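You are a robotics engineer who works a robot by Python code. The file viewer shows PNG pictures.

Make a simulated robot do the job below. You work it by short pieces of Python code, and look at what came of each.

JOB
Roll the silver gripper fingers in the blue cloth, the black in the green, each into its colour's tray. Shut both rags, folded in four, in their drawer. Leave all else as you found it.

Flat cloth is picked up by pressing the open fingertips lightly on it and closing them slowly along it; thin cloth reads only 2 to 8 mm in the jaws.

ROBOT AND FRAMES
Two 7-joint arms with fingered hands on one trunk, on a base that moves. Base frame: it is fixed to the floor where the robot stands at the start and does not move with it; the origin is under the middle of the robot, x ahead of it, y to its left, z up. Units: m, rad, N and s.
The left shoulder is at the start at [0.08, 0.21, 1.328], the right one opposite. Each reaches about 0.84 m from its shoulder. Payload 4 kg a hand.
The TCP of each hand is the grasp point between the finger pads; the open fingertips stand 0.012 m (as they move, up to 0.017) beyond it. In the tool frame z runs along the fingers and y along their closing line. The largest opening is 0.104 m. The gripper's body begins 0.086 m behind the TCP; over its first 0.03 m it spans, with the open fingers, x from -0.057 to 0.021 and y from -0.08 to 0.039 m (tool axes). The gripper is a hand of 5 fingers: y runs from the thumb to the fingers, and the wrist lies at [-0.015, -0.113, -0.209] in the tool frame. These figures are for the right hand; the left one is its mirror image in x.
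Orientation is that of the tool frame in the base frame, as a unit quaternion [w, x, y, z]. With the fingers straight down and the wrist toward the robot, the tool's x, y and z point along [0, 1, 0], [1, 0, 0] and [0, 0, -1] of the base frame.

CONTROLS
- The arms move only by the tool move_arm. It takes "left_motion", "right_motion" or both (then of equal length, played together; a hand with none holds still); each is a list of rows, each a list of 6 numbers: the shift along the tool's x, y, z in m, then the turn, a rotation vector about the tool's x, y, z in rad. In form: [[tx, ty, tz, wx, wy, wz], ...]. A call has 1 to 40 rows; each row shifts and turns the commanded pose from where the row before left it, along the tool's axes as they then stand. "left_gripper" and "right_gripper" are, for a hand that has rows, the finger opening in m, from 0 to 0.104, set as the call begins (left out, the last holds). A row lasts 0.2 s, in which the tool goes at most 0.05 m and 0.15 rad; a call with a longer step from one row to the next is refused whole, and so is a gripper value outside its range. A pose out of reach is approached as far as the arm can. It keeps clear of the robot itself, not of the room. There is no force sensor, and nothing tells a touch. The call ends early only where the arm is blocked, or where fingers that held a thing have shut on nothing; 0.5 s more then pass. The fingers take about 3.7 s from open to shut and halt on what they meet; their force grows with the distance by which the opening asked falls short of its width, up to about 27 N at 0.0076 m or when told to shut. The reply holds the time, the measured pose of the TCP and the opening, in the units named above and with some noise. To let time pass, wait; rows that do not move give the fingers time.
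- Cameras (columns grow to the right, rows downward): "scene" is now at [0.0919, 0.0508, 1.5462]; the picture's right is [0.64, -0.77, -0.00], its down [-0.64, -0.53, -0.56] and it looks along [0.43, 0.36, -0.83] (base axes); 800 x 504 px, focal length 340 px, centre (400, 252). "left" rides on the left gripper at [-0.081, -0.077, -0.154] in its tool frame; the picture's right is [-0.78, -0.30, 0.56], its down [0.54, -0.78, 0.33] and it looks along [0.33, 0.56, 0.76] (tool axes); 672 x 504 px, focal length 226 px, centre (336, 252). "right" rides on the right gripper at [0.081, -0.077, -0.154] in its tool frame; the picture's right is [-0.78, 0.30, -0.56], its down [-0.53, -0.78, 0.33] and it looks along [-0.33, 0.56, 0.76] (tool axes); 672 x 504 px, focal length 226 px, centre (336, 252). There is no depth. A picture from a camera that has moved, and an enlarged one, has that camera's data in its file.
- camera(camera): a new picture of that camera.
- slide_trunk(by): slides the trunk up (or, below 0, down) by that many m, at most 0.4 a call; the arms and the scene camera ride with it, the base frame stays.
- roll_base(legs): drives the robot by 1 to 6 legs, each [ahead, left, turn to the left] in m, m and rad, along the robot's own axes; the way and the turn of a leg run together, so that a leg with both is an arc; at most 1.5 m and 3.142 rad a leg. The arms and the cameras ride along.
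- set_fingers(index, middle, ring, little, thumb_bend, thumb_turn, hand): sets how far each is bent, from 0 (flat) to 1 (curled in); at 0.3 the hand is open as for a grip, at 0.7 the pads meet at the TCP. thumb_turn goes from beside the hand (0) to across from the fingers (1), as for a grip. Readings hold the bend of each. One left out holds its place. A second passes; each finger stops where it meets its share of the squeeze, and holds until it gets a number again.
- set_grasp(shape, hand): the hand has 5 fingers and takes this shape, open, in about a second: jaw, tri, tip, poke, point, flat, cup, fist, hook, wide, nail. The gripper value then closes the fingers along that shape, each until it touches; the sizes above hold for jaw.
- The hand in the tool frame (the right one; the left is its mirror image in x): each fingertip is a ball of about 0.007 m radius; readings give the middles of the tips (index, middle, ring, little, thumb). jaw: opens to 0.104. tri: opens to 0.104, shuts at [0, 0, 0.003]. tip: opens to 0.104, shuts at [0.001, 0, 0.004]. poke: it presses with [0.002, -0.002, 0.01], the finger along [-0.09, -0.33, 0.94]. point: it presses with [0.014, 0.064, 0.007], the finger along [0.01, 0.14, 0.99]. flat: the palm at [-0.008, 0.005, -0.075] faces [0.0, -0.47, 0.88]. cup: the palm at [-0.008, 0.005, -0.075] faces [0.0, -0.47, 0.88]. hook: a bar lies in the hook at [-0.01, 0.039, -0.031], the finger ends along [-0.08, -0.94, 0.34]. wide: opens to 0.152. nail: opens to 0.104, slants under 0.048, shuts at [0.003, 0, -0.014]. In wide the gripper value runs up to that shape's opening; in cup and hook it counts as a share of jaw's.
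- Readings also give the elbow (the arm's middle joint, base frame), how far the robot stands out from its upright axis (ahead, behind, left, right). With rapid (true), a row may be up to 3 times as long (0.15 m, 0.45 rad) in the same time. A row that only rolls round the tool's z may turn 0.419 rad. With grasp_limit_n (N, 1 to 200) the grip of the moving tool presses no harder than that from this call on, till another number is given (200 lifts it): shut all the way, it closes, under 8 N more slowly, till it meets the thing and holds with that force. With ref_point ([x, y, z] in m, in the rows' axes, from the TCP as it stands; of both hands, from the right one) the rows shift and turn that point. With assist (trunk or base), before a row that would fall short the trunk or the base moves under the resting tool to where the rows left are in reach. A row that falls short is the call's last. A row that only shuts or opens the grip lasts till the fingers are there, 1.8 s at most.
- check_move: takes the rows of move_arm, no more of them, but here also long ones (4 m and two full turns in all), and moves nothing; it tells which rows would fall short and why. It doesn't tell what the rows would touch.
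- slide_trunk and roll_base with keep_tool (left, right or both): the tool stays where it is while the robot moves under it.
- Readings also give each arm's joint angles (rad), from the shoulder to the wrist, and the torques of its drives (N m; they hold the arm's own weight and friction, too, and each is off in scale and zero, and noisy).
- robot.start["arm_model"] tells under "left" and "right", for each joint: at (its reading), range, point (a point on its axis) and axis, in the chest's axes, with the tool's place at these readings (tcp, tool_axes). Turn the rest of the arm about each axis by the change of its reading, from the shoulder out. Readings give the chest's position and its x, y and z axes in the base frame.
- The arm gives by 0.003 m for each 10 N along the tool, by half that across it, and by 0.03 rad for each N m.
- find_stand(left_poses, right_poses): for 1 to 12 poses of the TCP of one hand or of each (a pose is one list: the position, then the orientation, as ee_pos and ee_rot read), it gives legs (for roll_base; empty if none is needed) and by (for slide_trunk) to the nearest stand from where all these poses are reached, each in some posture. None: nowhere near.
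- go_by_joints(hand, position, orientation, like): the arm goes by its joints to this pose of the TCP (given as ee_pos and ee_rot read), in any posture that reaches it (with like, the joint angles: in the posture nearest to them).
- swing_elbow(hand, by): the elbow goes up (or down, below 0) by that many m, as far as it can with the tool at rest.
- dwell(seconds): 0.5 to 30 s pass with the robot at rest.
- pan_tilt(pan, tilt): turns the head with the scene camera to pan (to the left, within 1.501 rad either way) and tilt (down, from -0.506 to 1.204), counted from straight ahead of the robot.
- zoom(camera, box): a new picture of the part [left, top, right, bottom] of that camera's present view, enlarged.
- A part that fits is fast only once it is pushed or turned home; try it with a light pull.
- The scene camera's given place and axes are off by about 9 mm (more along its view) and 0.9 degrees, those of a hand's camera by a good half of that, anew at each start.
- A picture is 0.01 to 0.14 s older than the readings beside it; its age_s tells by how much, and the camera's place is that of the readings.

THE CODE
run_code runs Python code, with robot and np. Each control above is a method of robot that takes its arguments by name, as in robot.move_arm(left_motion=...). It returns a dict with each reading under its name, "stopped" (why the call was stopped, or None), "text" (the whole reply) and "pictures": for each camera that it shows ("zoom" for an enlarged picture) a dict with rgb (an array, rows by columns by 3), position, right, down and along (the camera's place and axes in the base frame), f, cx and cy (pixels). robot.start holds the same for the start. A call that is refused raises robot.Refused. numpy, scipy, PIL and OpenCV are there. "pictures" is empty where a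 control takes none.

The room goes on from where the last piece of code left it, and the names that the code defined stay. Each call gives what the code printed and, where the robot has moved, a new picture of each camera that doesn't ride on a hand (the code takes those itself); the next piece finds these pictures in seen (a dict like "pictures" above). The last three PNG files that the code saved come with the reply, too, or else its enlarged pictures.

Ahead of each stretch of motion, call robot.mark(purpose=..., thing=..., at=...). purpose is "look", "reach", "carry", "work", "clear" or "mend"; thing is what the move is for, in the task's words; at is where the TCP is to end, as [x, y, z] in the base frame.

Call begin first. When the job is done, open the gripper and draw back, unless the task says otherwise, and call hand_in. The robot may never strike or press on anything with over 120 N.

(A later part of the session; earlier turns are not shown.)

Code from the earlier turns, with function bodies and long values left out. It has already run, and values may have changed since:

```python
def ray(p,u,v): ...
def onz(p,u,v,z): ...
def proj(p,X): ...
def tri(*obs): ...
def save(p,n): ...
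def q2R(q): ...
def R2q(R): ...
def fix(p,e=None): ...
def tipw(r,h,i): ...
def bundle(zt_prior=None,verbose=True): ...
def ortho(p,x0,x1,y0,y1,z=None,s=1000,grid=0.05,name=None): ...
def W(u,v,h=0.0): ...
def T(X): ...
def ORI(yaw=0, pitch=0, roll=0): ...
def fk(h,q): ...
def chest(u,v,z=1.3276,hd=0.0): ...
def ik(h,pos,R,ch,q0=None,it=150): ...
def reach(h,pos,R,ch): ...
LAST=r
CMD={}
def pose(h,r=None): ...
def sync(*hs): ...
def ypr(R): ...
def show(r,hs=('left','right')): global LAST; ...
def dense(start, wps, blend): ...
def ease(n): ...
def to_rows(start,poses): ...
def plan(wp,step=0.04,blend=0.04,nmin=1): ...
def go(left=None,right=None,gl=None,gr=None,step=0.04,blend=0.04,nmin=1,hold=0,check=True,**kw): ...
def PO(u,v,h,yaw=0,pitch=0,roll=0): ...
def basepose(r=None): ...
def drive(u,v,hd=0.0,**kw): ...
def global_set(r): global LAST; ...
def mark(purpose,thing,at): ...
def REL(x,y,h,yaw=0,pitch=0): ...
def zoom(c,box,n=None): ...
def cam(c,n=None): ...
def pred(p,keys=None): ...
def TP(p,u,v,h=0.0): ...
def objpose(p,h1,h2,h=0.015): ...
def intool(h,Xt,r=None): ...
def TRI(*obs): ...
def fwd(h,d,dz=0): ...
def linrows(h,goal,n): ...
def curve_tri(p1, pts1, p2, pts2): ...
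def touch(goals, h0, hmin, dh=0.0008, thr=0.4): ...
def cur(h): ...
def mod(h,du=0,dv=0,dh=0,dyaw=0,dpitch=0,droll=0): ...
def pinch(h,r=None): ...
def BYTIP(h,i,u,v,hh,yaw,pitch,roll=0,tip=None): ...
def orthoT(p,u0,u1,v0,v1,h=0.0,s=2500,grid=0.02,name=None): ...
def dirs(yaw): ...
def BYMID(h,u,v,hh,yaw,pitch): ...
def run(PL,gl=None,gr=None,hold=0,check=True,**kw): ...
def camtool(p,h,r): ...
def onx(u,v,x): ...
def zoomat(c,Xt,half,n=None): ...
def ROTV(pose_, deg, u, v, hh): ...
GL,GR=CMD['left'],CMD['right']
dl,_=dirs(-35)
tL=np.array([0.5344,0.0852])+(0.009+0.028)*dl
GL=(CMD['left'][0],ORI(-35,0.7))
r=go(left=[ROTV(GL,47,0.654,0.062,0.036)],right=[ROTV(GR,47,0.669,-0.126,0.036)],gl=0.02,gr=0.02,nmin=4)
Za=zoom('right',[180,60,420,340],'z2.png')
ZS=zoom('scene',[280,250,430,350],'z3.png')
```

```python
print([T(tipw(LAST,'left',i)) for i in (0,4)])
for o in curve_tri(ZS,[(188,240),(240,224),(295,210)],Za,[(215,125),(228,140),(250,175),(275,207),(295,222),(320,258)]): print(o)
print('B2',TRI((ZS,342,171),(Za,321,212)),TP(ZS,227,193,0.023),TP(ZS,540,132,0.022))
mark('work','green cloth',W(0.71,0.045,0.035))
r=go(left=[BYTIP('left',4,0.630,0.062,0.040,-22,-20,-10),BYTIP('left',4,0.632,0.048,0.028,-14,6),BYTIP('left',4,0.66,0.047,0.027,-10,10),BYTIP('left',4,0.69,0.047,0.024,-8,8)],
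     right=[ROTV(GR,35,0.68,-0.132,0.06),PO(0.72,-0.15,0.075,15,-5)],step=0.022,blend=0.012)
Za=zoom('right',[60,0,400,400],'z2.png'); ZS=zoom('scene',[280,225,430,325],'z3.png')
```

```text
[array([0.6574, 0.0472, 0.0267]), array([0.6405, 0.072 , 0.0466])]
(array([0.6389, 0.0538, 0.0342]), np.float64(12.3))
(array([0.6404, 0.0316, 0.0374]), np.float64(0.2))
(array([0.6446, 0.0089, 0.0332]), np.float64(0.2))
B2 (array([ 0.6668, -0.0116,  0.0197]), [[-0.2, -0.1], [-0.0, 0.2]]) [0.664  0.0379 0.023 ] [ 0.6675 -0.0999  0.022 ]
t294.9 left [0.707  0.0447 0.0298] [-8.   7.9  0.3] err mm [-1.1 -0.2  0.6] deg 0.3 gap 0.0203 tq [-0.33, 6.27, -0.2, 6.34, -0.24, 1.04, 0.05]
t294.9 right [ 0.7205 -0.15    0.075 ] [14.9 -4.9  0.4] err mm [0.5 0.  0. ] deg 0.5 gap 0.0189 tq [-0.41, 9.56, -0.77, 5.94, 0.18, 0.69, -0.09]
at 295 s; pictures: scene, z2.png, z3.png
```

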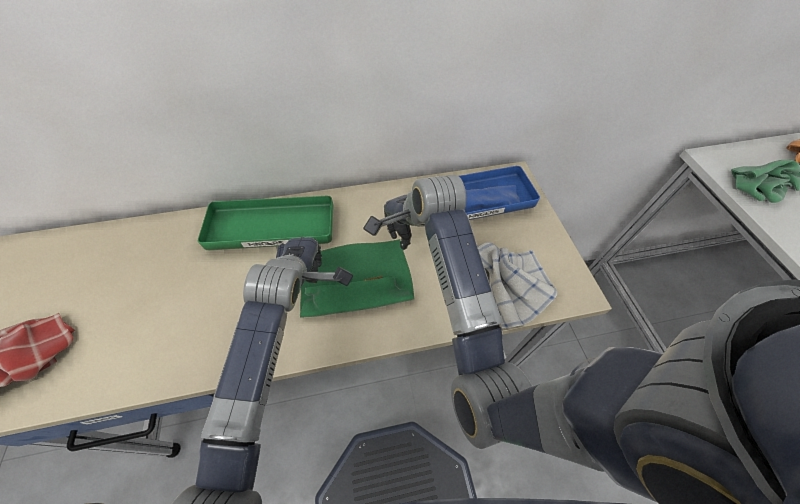

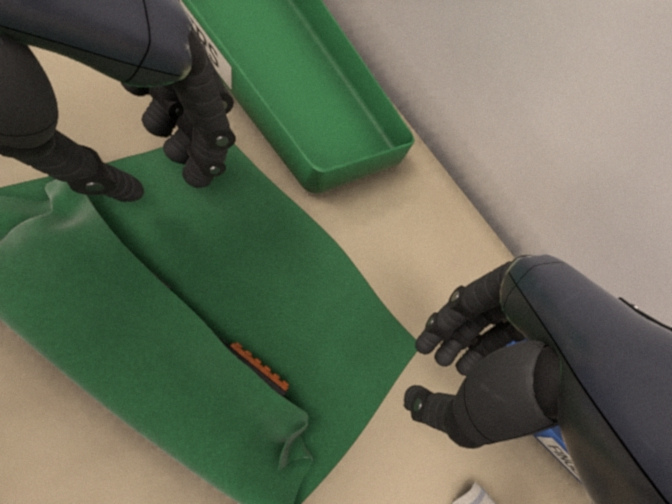

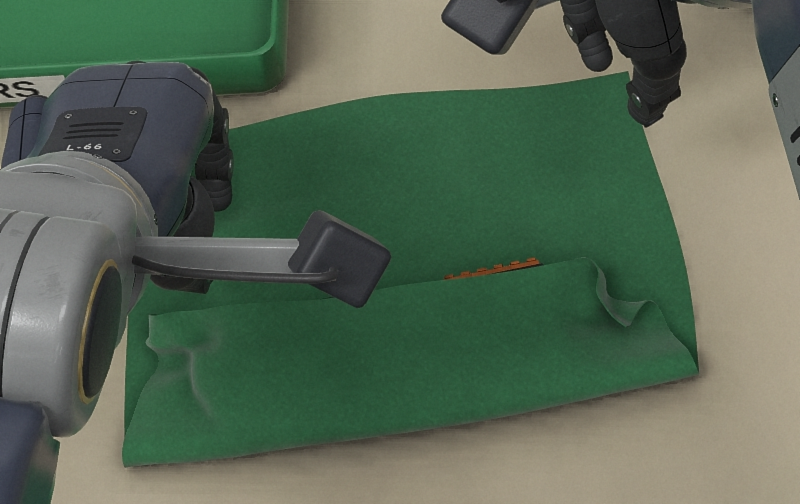

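```python
cFR=TRI((ZS,628,71),(Za,416,338))[0]; cFL=TP(Za,233,146); print(cFR,cFL,'near fold',TP(ZS,400,437,0.008))
d,x=dirs(-38); tR=cFR[:2]-(0.012+0.0245)*d+0.0025*x; print(tR)
mark('reach','green cloth',W(*tR,0.008))
r=go(left=[PO(0.715,0.07,0.06,-4,5),PO(0.725,0.135,0.075,5,2)],right=[PO(*tR,0.06,-30,0),PO(*tR,0.04,-38,0.4),PO(*tR,0.016,-38,0.4)],gr=0.036,gl=0.038,step=0.035,blend=0.02)
Za=zoom('right',[220,190,420,390],'z1.png'); print(r['right_fingertips'])
```

```text
[ 0.8037 -0.1674 -0.0454] [0.7749 0.0669 0.    ] near fold [ 0.6009 -0.0275  0.008 ]
[ 0.7765 -0.143 ]
t298.1 left [0.7242 0.1345 0.0759] [4.8 2.1 0.1] err mm [-0.8 -0.5  0.9] deg 0.3 gap 0.0367 tq [-0.14, 7.58, -0.17, 5.73, -0.12, 0.86, 0.03]
t298.1 right [ 0.7764 -0.1438  0.0166] [-37.9   0.2   0.3] err mm [-0.1 -0.8  0.6] deg 0.4 gap 0.0336 tq [-0.2, 11.43, -1.34, 6.23, -0.65, 0.41, -0.1]
[[0.0059, 0.0258, 0.0043], [-0.0107, 0.0251, 0.0033], [-0.0269, 0.027, 0.0003], [-0.0429, 0.0269, -0.0127], [0.0, -0.026, 0.0033]]
at 298 s; pictures: scene, z1.png
```

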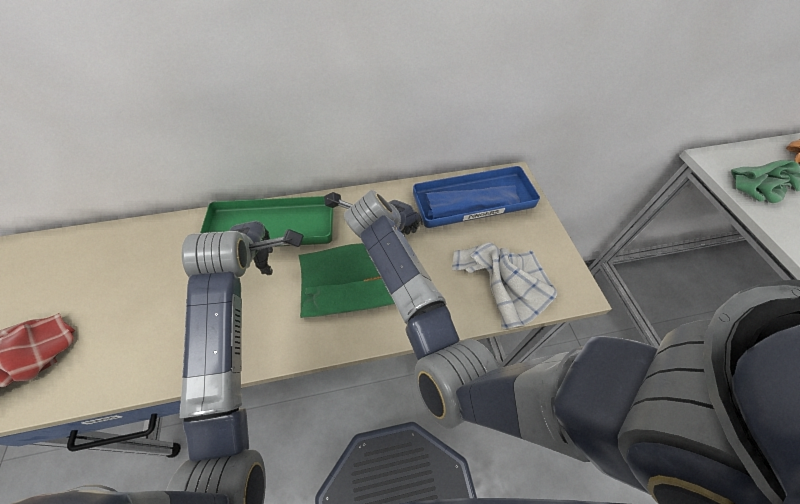

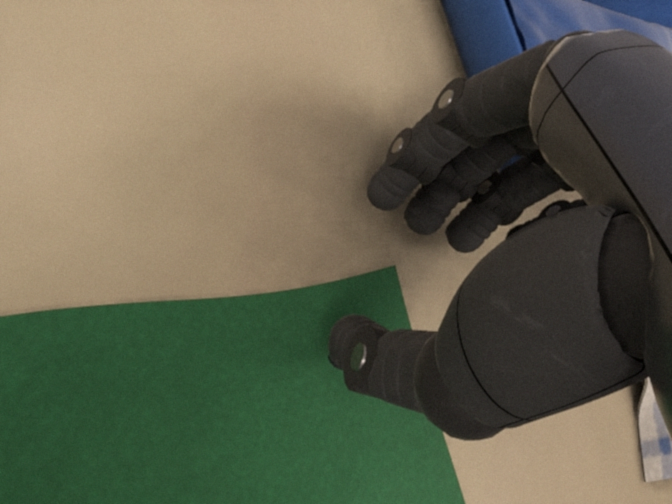

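```python
cFR=TP(Za,395,266); print(cFR,TP(ZS,628,71))
tR=cFR[:2]-(0.012+0.0255)*d+0.0025*x; print(tR)
r=go(right=[PO(*tR,0.016,-38,0.4),PO(*tR,0.0025,-38,0.4)],step=0.012,blend=0.004)
Za=zoom('right',[220,190,420,390],'z1.png')
mark('work','green cloth',W(0.60,-0.135,0.03))
r=run({'right':linrows('right',fwd('right',-0.008,0.0),6)},gr=0.0,hold=3,grasp_limit_n=16)
print(pinch('right'),r['right_fingertips'])
Za=zoom('right',[220,190,420,390],'z2.png'); Zb=zoomat('left',(0.745,-0.13,0.008),50,'z3.png')
```

```text
[ 0.7737 -0.1615  0.    ] [ 0.7742 -0.162   0.    ]
[ 0.7457 -0.1364]
t299.8 right [ 0.7465 -0.1362  0.0075] [-37.9   0.2   0.6] err mm [0.8 0.3 5. ] deg 0.6 gap 0.0347 tq [-0.06, 7.97, -0.62, 3.03, -0.11, 0.17, -0.13]
t302.1 right [ 0.74   -0.1302  0.0075] [-37.8   0.2   0.6] err mm [0.5 1.3 5. ] deg 0.6 gap 0.0 tq [0.79, 6.92, -0.11, 3.14, -0.67, 0.05, -0.08]
[0.0133 0.0132] [[0.0107, 0.0003, 0.0028], [-0.0096, 0.0024, 0.0039], [-0.0275, 0.0009, 0.0011], [-0.0428, 0.0009, -0.0116], [-0.0004, -0.007, 0.0027]]
at 302 s; pictures: scene, z1.png, z2.png, z3.png
```

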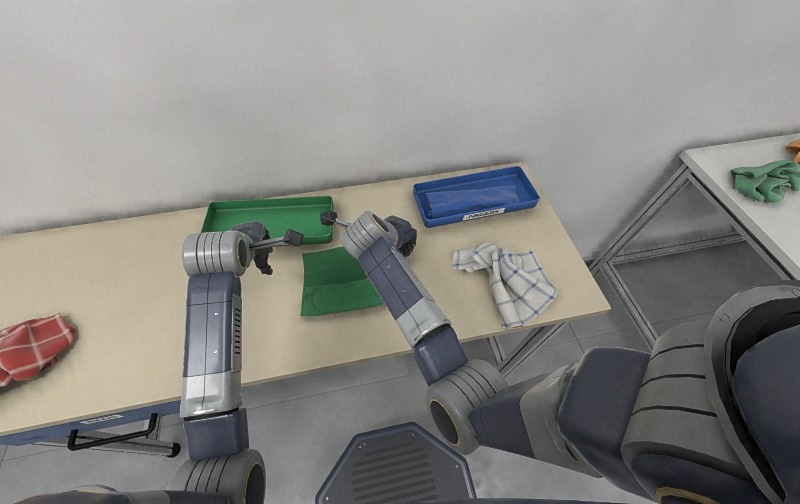

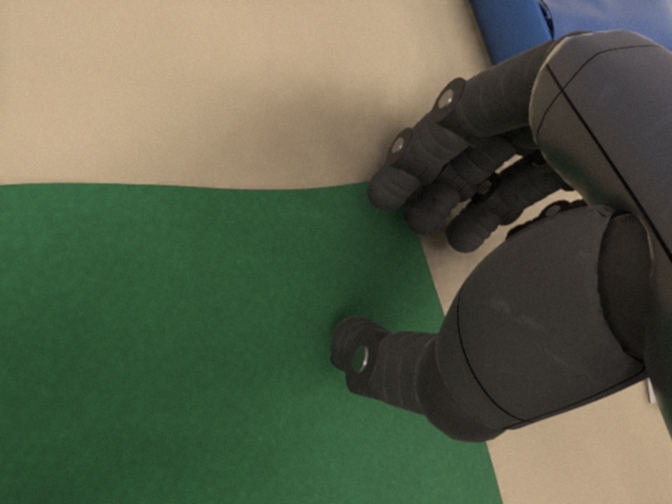

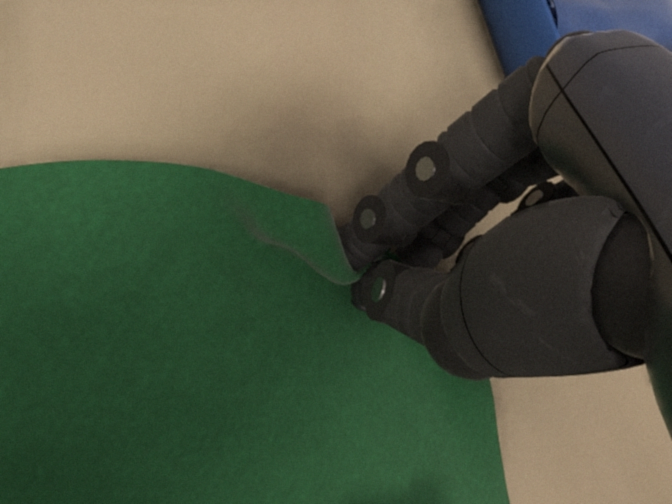

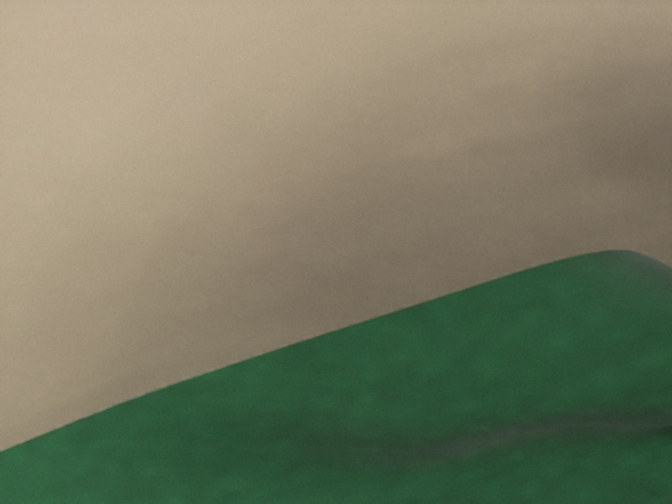

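```python
r=go(right=[PO(0.736,-0.131,0.025,-25,3),PO(0.728,-0.131,0.042,18,10)],left=[PO(0.735,0.12,0.07,18,1),PO(0.742,0.085,0.06,30,0.5)],step=0.028,blend=0.01)
print(pinch('right'))
Za=cam('right','z1.png'); Zb=zoom('left',[252,170,512,400],'z2.png')
```

```text
t305.4 left [0.7416 0.0841 0.0607] [30.   0.6  0.2] err mm [-0.4 -0.9  0.7] deg 0.2 gap 0.0367 tq [-0.39, 9.6, -0.27, 5.3, -0.72, 0.45, 0.06]
t305.4 right [ 0.7281 -0.1321  0.0422] [18.  10.4  0.3] err mm [ 0.1 -1.1  0.2] deg 0.5 gap 0.0 tq [-0.05, 7.92, -0.13, 6.62, 0.1, 1.08, -0.05]
[0.0132 0.0118]
at 305 s; pictures: scene, z1.png, z2.png
```

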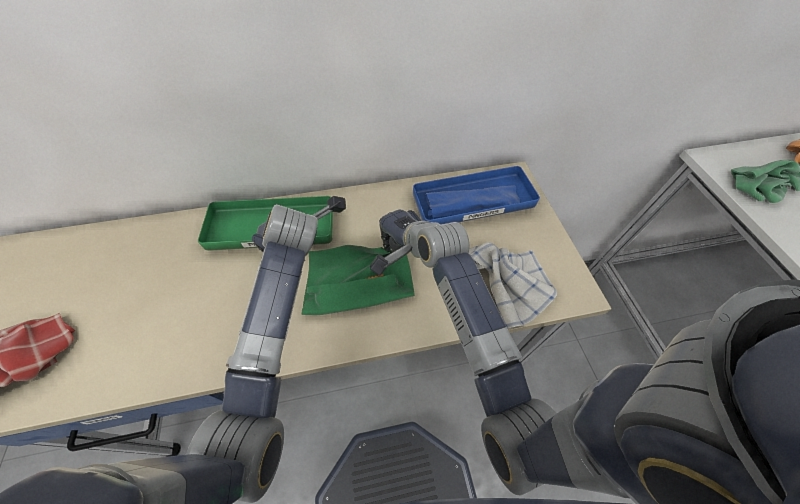

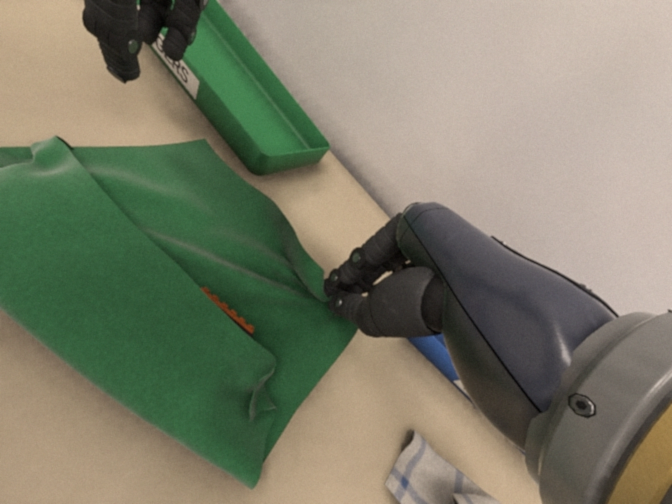

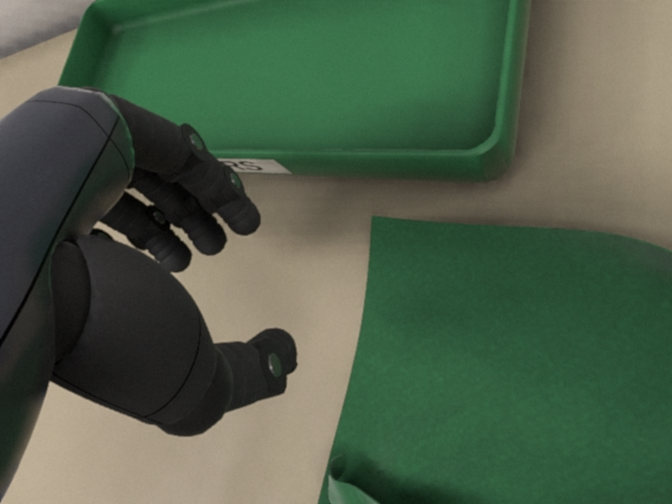

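```python
cFL=TP(Zb,372,216); print(cFL,TP(Za,205,140),TP(Zb,500,224),TP(Zb,362,320))
d,x=dirs(32); tL=cFL[:2]-(0.012+0.026)*d-0.0025*x; print(tL)
r=go(left=[PO(*tL,0.035,32,0.4),PO(*tL,0.016,32,0.4)],step=0.02,blend=0.015)
r=go(left=[PO(*tL,0.0025,32,0.4)],step=0.007)
Zb=zoom('left',[252,190,452,390],'z1.png')
r=run({'left':linrows('left',fwd('left',-0.006,0.0),6)},gl=0.0,hold=3,grasp_limit_n=16)
print(pinch('left'),r['left_fingertips'])
Zb=zoom('left',[252,190,452,390],'z2.png'); Za=cam('right','z3.png')
```

```text
[0.7829 0.0611 0.    ] [0.7818 0.0601 0.    ] [0.7774 0.0074 0.    ] [0.7349 0.0634 0.    ]
[0.752  0.0389]
t306.7 left [0.751  0.0381 0.0162] [31.9  0.6  0.3] err mm [-1.  -0.8  0.2] deg 0.4 gap 0.0367 tq [-0.26, 10.35, -0.43, 5.86, -0.75, 0.45, 0.02]
t307.5 left [0.7517 0.0377 0.0074] [31.8  0.6  0. ] err mm [-0.3 -1.2  4.9] deg 0.3 gap 0.0374 tq [0.35, 7.45, 0.11, 3.04, -0.21, 0.17, -0.09]
t311.7 left [0.7489 0.0351 0.0085] [31.9  0.9 -0.1] err mm [ 2.  -0.6  6. ] deg 0.5 gap 0.0 tq [-0.44, 4.97, -0.03, 2.31, 0.22, -0.5, -0.12]
[0.0136 0.015 ] [[-0.0074, 0.0028, 0.0042], [0.0125, 0.0003, 0.0049], [0.0282, -0.0005, 0.0002], [0.0427, 0.0018, -0.0123], [0.0003, -0.0084, 0.0053]]
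at 312 s; pictures: scene, z1.png, z2.png, z3.png
```

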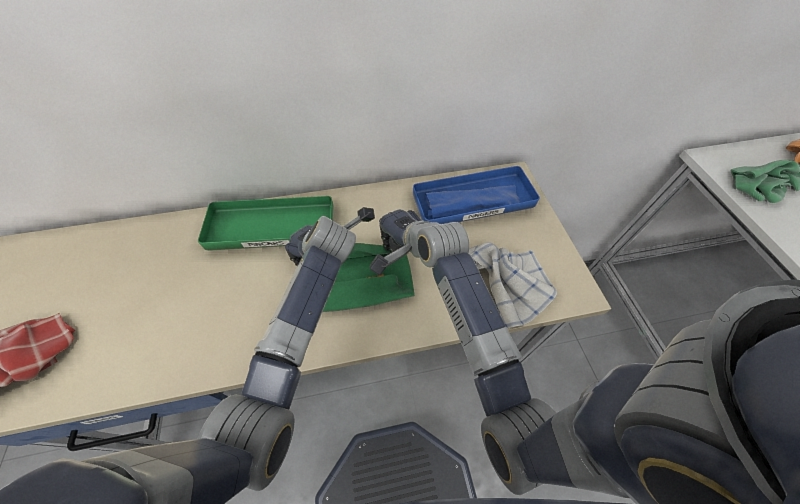

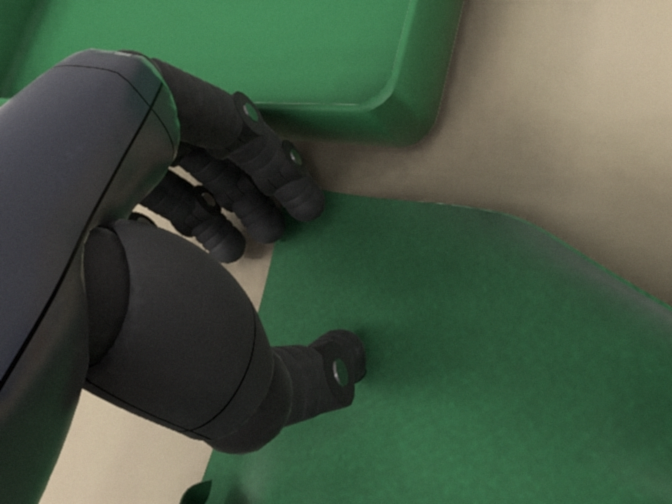

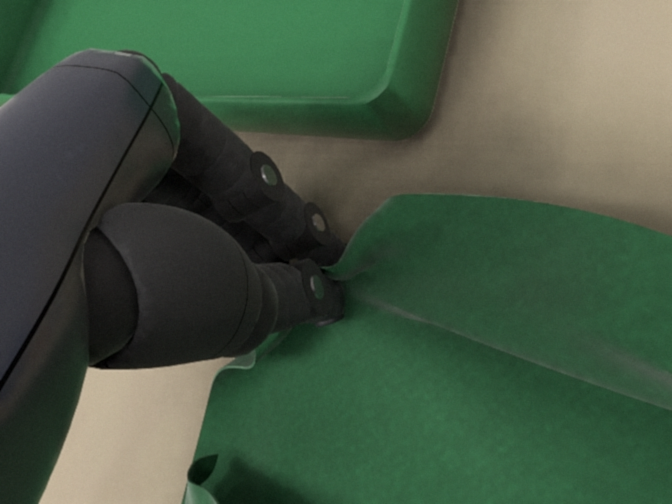

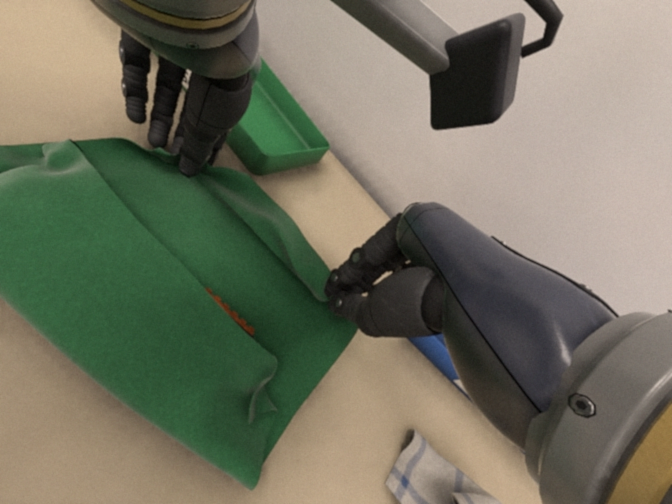

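```python
r=go(left=[PO(0.742,0.04,0.03,20,3),PO(0.712,0.05,0.056,-5,12),PO(0.667,0.052,0.068,-18,25)],right=[PO(0.724,-0.128,0.046,18,10),PO(0.706,-0.122,0.058,18,14),PO(0.667,-0.121,0.068,18,25)],step=0.02,blend=0.02)
print(pinch('left'),pinch('right'))
Za=cam('right','z1.png'); Zb=cam('left','z2.png'); ZS=zoom('scene',[280,235,430,335],'z3.png')
```

```text
t320.7 left [0.6659 0.0512 0.0688] [-17.9  25.1   0.1] err mm [-1.1 -0.8  0.8] deg 0.2 gap 0.0 tq [0.47, 3.13, 0.08, 6.29, 0.01, 1.24, 0.04]
t320.7 right [ 0.6672 -0.1219  0.0678] [18.1 25.3  0.3] err mm [ 0.2 -0.9 -0.2] deg 0.4 gap 0.0 tq [-0.21, 4.0, 0.36, 6.68, -0.01, 1.16, -0.1]
[0.0124 0.0129] [0.0132 0.0118]
at 321 s; pictures: scene, z1.png, z2.png, z3.png
```

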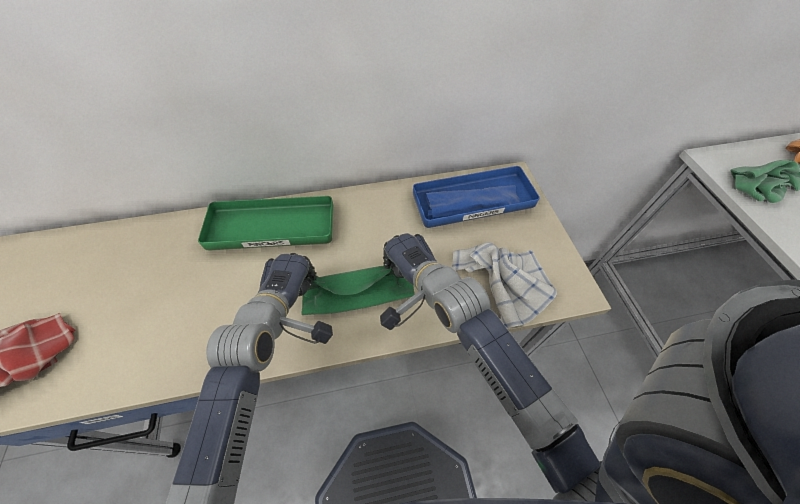

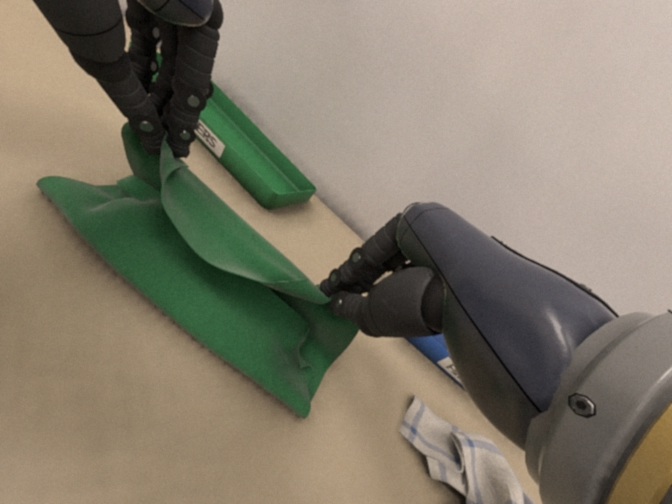

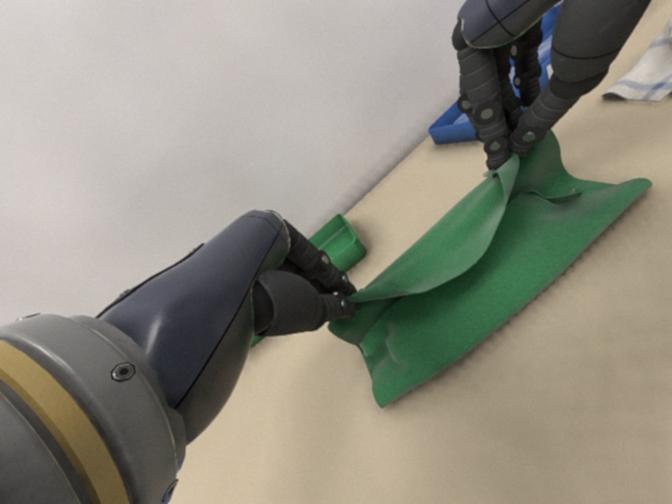

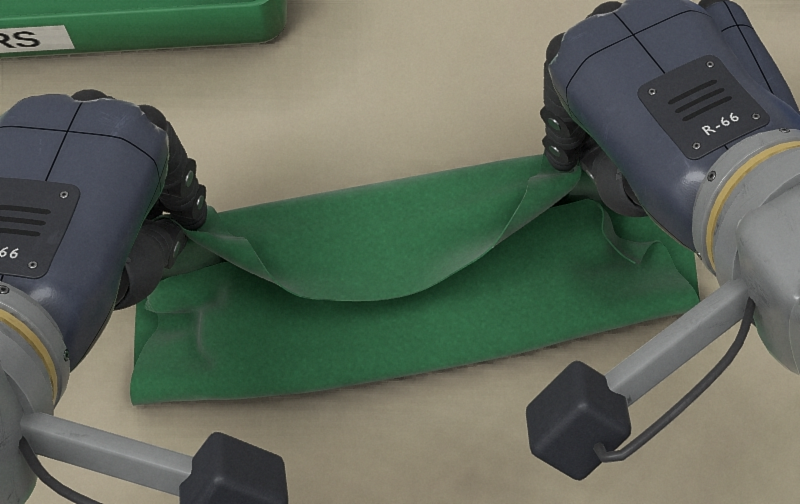

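```python
r=go(left=[PO(0.635,0.053,0.059,-18,33),PO(0.612,0.054,0.045,-18,38),PO(0.596,0.054,0.033,-18,40)],right=[PO(0.637,-0.122,0.059,18,33),PO(0.615,-0.122,0.045,18,38),PO(0.599,-0.122,0.033,18,40)],step=0.012,blend=0.02)
print(pinch('left'),pinch('right'))
Za=cam('right','z1.png'); Zb=cam('left','z2.png'); ZS=zoom('scene',[280,255,430,355],'z3.png')
```

```text
t324.3 left [0.5947 0.0535 0.0339] [-18.1  39.9   0.1] err mm [-1.3 -0.5  0.9] deg 0.2 gap 0.0 tq [-0.03, 0.23, 0.49, 6.21, -0.04, 1.22, 0.01]
t324.3 right [ 0.5992 -0.1227  0.0333] [18.  39.9  0.3] err mm [ 0.2 -0.7  0.3] deg 0.4 gap 0.0 tq [-0.29, 1.06, 0.04, 6.49, 0.01, 1.27, -0.07]
[0.0124 0.0129] [0.0132 0.0118]
at 324 s; pictures: scene, z1.png, z2.png, z3.png
```

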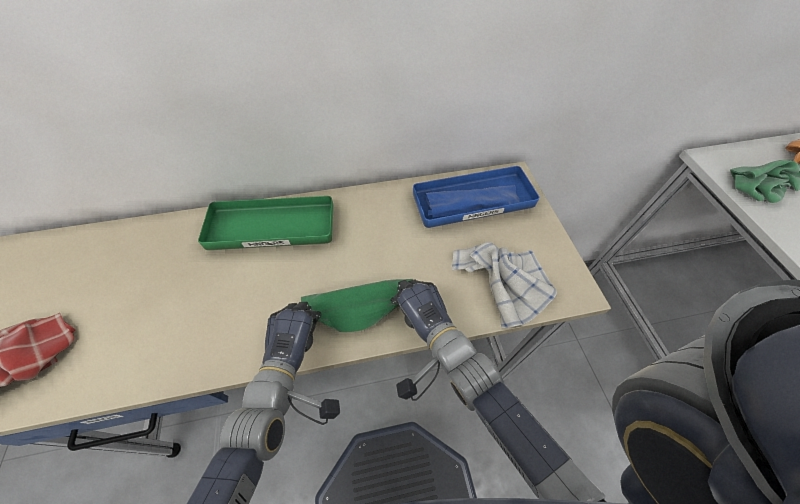

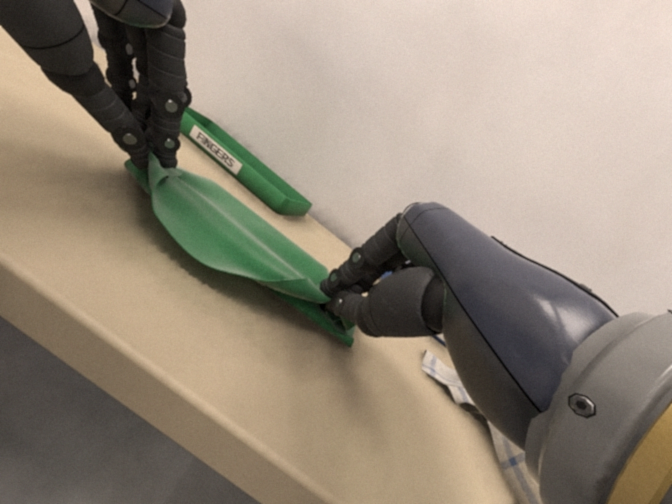

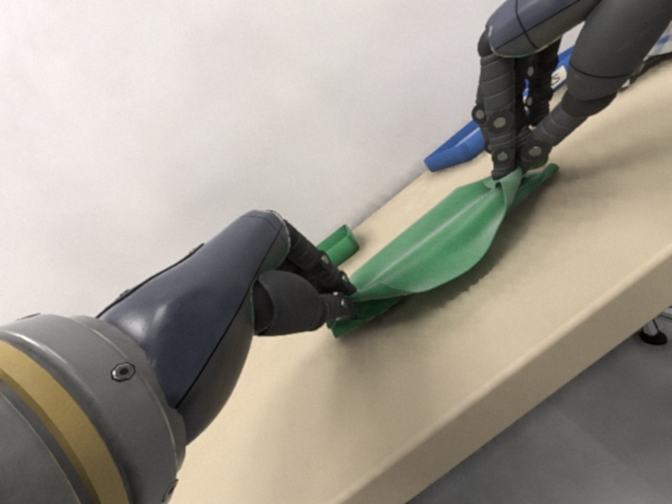

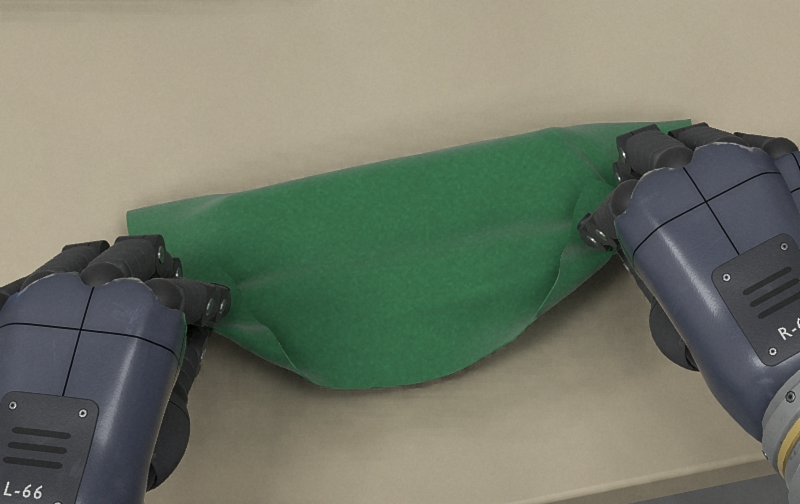

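```python
r=go(left=[PO(0.593,0.054,0.034,-18,40)],right=[PO(0.596,-0.122,0.034,18,40)],gl=0.022,gr=0.022,nmin=4)
r=go(left=[PO(0.582,0.056,0.032,-18,15),PO(0.564,0.064,0.021,-18,0),PO(0.535,0.074,0.018,-18,0),PO(0.52,0.085,0.05,-18,0)],
     right=[PO(0.585,-0.124,0.032,18,15),PO(0.567,-0.132,0.021,18,0),PO(0.538,-0.142,0.018,18,0),PO(0.523,-0.153,0.05,18,0)],step=0.03,blend=0.015)
Za=cam('right','z1.png'); Zb=cam('left','z2.png'); ZS=zoom('scene',[280,255,430,355],'z3.png')
```

```text
t326.0 left [0.5916 0.0538 0.0344] [-18.1  39.9   0.2] err mm [-1.4 -0.2  0.4] deg 0.3 gap 0.0224 tq [-0.09, -0.24, 0.0, 6.41, -0.05, 1.31, 0.02]
t326.0 right [ 0.596  -0.1223  0.0344] [18.  39.9  0.3] err mm [ 0.  -0.3  0.4] deg 0.4 gap 0.0238 tq [-0.08, 0.48, -0.55, 6.86, 0.01, 1.23, -0.09]
t329.5 left [0.5198 0.0848 0.0496] [-17.9  -0.    0.2] err mm [-0.2 -0.2 -0.4] deg 0.2 gap 0.0224 tq [-0.05, 0.64, -0.17, 5.96, 0.22, 0.89, -0.01]
t329.5 right [ 0.5232 -0.1536  0.0498] [18.3  0.2  0.1] err mm [ 0.2 -0.6 -0.2] deg 0.4 gap 0.0238 tq [-0.38, 1.36, 0.14, 6.38, -0.05, 0.85, -0.06]
at 330 s; pictures: scene, z1.png, z2.png, z3.png
```

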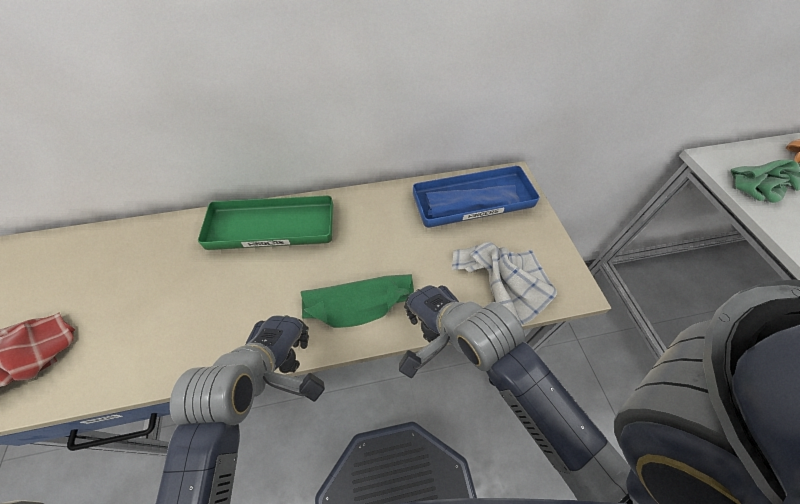

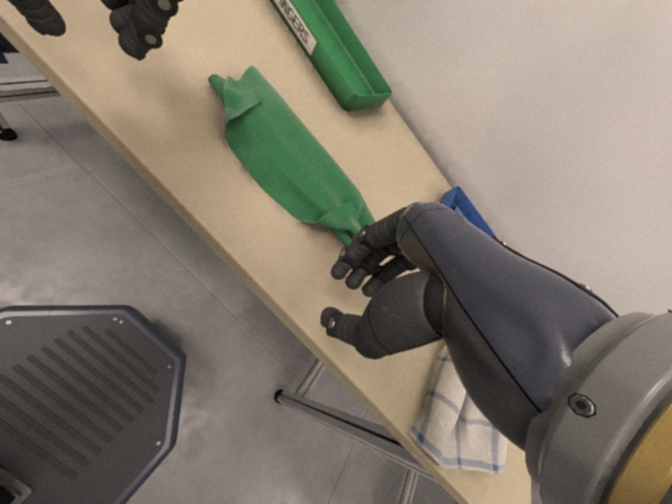

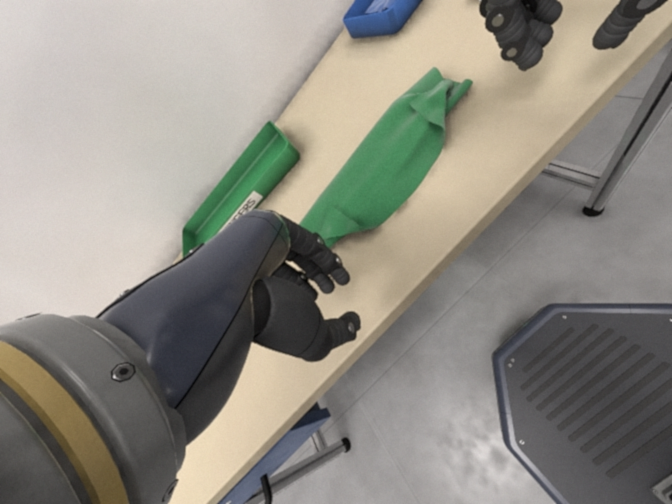

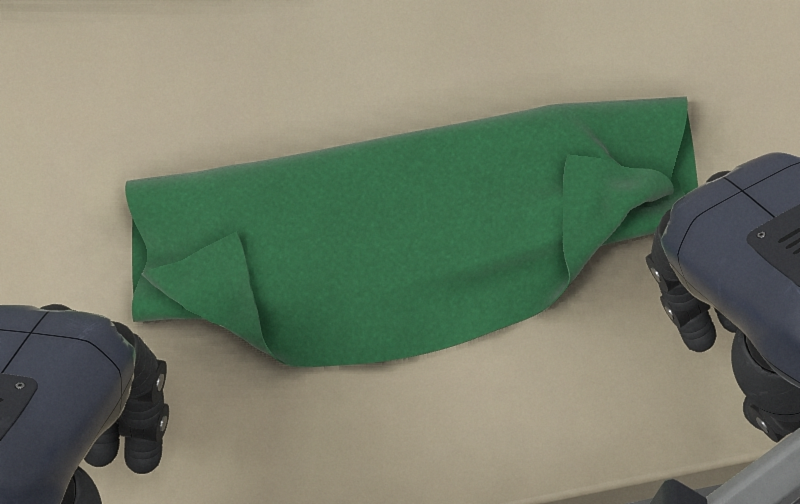

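```python
print('far',[TP(ZS,u,v,.02) for u,v in ((230,167),(390,137),(550,105))],'tail',[TP(ZS,u,v,.0) for u,v in ((290,365),(400,359),(500,329))],'fold',TP(ZS,170,319,.006),TP(ZS,630,241,.006))
mark('reach','green roll',W(0.625,-0.03,0.01))
r=go(left=[PO(0.56,0.04,0.075,-8,0.7),PO(0.622,-0.03,0.07,2,0.7),PO(0.622,-0.03,0.04,2,0.7)],right=[PO(0.51,-0.19,0.09,20,0),PO(0.50,-0.27,0.13,25,0)],gl=0.072,gr=0.04,step=0.03,blend=0.03)
Zb=zoom('left',[220,120,560,440],'z1.png'); Za=zoomat('right',(0.62,-0.03,0.01),110,'z2.png')
Zt=zoom('scene',[190,180,350,265],'z3.png')
```

```text
far [array([0.6642, 0.0371, 0.02  ]), array([ 0.6651, -0.0329,  0.02  ]), array([ 0.6671, -0.1047,  0.02  ])] tail [array([0.5773, 0.0225, 0.    ]), array([ 0.5707, -0.0229,  0.    ]), array([ 0.5755, -0.0661,  0.    ])] fold [0.6051 0.0692 0.006 ] [ 0.6017 -0.1276  0.006 ]
t332.2 left [ 0.621  -0.031   0.0404] [1.8 0.6 0.4] err mm [-1.  -1.   0.4] deg 0.4 gap 0.0717 tq [-0.4, 6.06, 0.15, 5.85, -0.56, 0.52, -0.01]
t332.2 right [ 0.5001 -0.2711  0.1292] [25.   0.2  0.3] err mm [ 0.1 -1.1 -0.8] deg 0.4 gap 0.0409 tq [-0.33, -0.65, 0.9, 5.54, 0.45, 0.72, -0.07]
at 332 s; pictures: scene, z1.png, z2.png, z3.png
```

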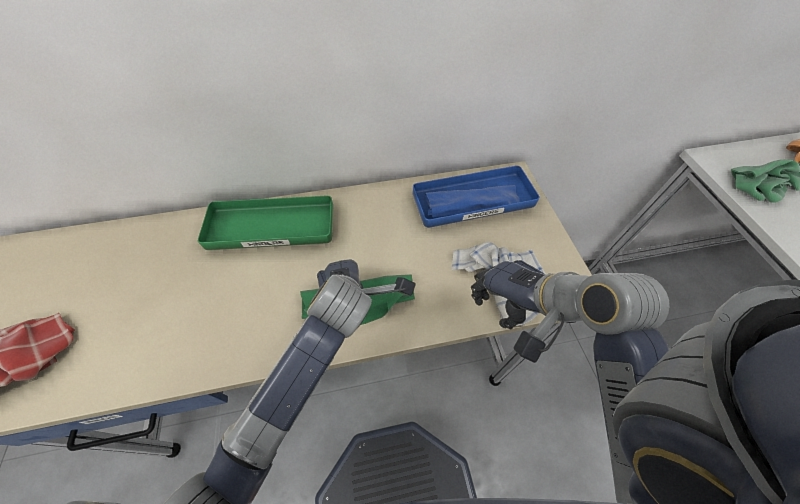

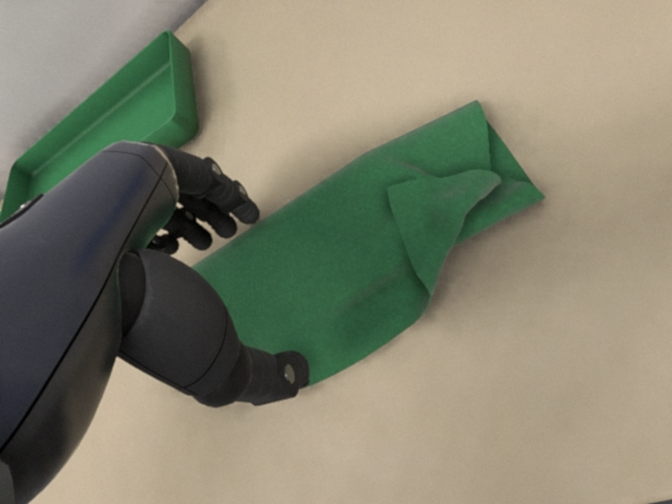

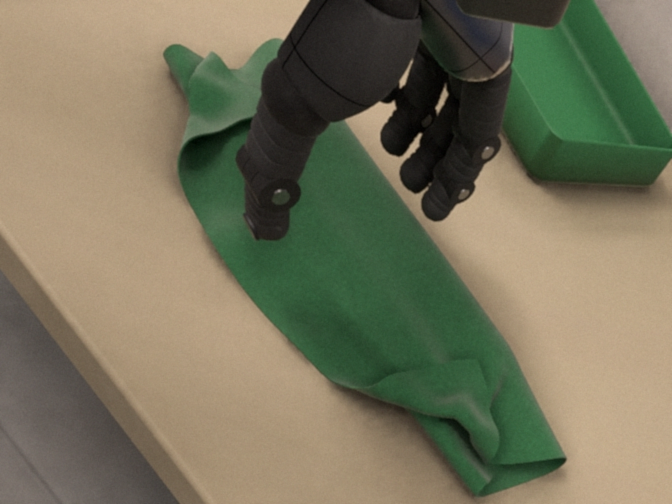

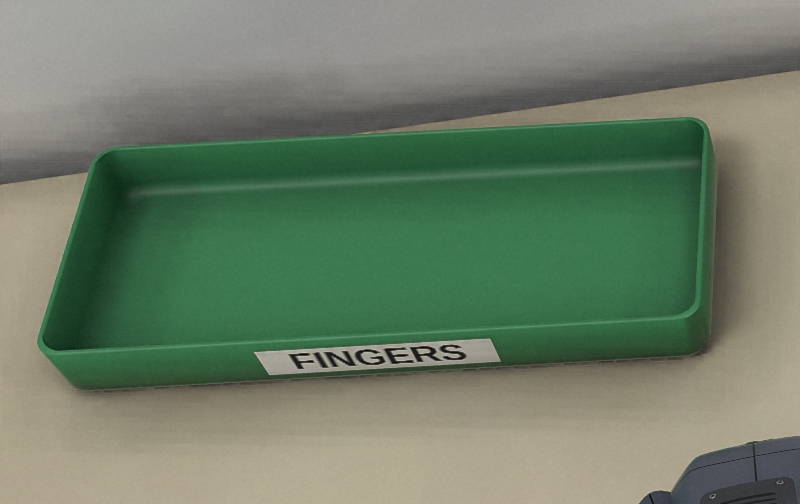

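```python
import inspect
print(cur('left')); print(cur('right'))
for px in [(100,152),(700,119),(697,316),(42,345)]:
    print(px, TP(Zt,px[0],px[1],0.034))
S=cam('scene','s.png'); Lc=cam('left','l.png'); Rc=cam('right','r.png')
```

```text
[np.float64(0.622), np.float64(-0.029999999999999995), np.float64(0.040000000000000036), np.float64(2.0), np.float64(0.7), np.float64(0.0)]
[np.float64(0.5), np.float64(-0.27), np.float64(0.13), np.float64(25.0), np.float64(-0.0), np.float64(0.0)]
(100, 152) [0.9565 0.2917 0.034 ]
(700, 119) [ 0.9194 -0.0078  0.034 ]
(697, 316) [0.7938 0.0049 0.034 ]
(42, 345) [0.8374 0.3063 0.034 ]
at 332 s; pictures: s.png, l.png, r.png
```

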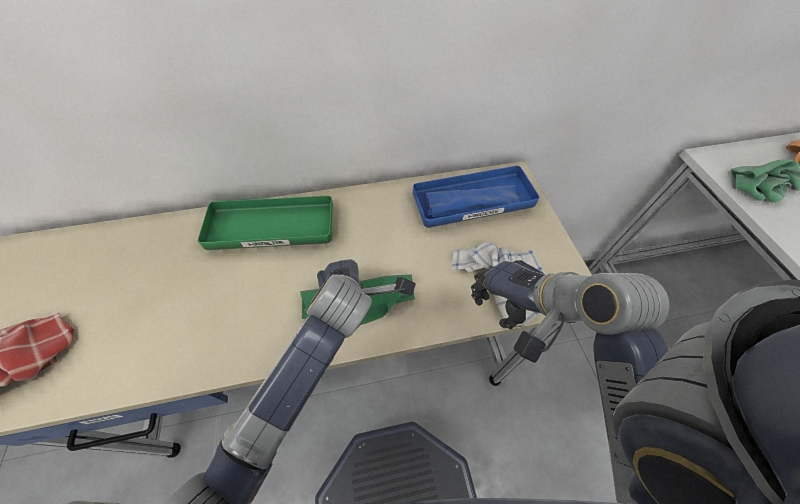

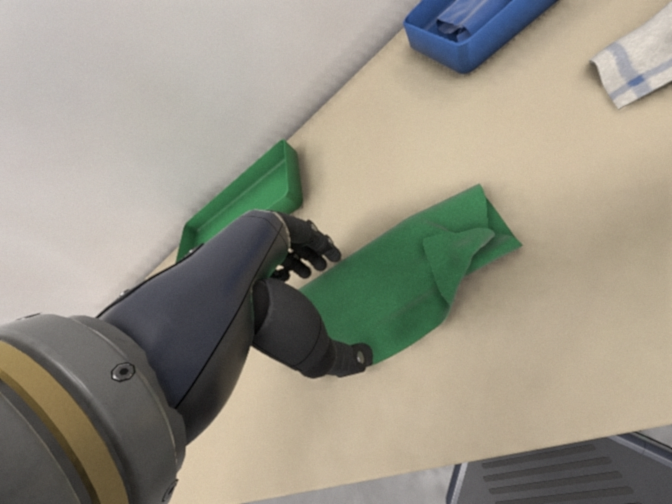

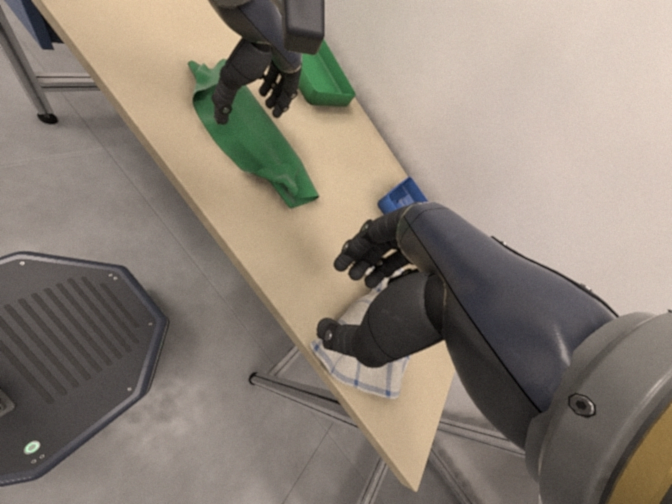

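```python
Z=zoomat('left',(0.62,-0.05,0.01),130,'z1.png')
Z2=zoomat('right',(0.62,-0.03,0.01),110,'z2.png')
orthoT(Z,0.54,0.70,-0.22,0.10,h=0.008,s=2500,grid=0.02,name='o.png')
```

```text
at 332 s; pictures: z1.png, z2.png, o.png
```

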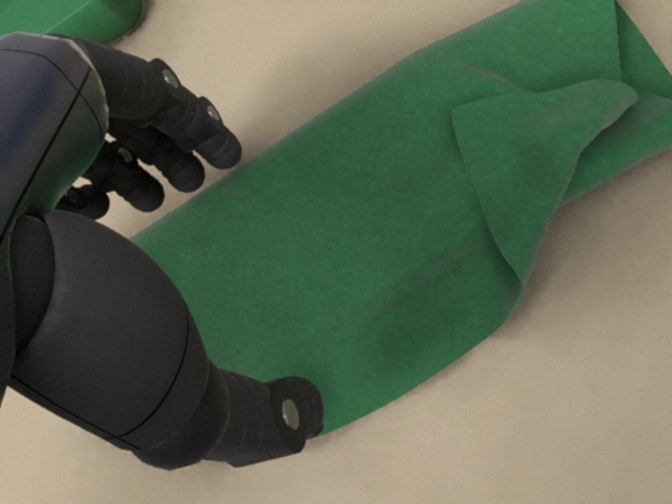

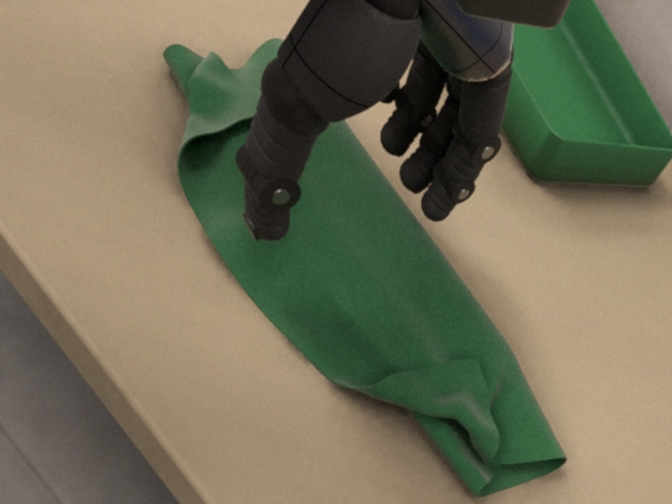

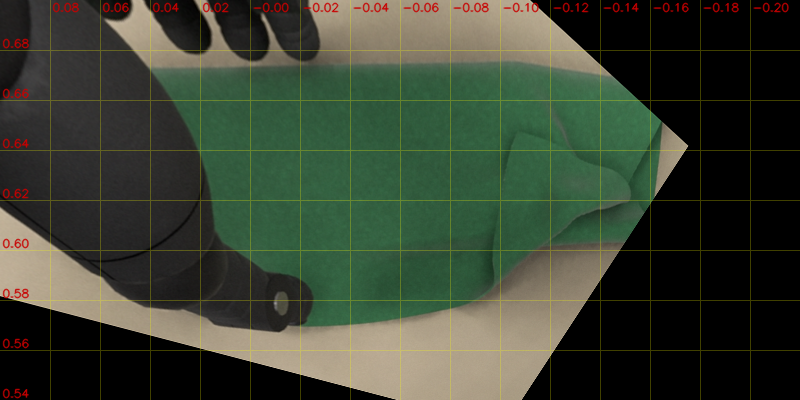

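```python
mark('reach','green cloth roll with the black fingers',W(0.636,-0.03,0.0105))
r=go(left=[PO(0.636,-0.03,0.038,1,0.7),PO(0.636,-0.03,0.0105,1,0.7)],gl=0.080,step=0.012,blend=0.008)
print([np.round(T(tipw(r,'left',i)),4) for i in range(5)])
Z=zoomat('left',(0.63,-0.04,0.01),130,'z1.png')
Z2=zoomat('right',(0.62,-0.03,0.01),110,'z2.png')
```

```text
t333.5 left [ 0.6353 -0.0303  0.0108] [1.2 0.5 0.3] err mm [-0.7 -0.3  0.3] deg 0.4 gap 0.0801 tq [0.11, 5.54, 0.36, 5.93, -0.64, 0.66, 0.0]
[array([ 0.683 , -0.0345,  0.0069]), array([ 0.6822, -0.0174,  0.0068]), array([ 0.6816, -0.0013,  0.0107]), array([0.6823, 0.0119, 0.0254]), array([ 0.5883, -0.0316,  0.0075])]
at 334 s; pictures: scene, z1.png, z2.png
```

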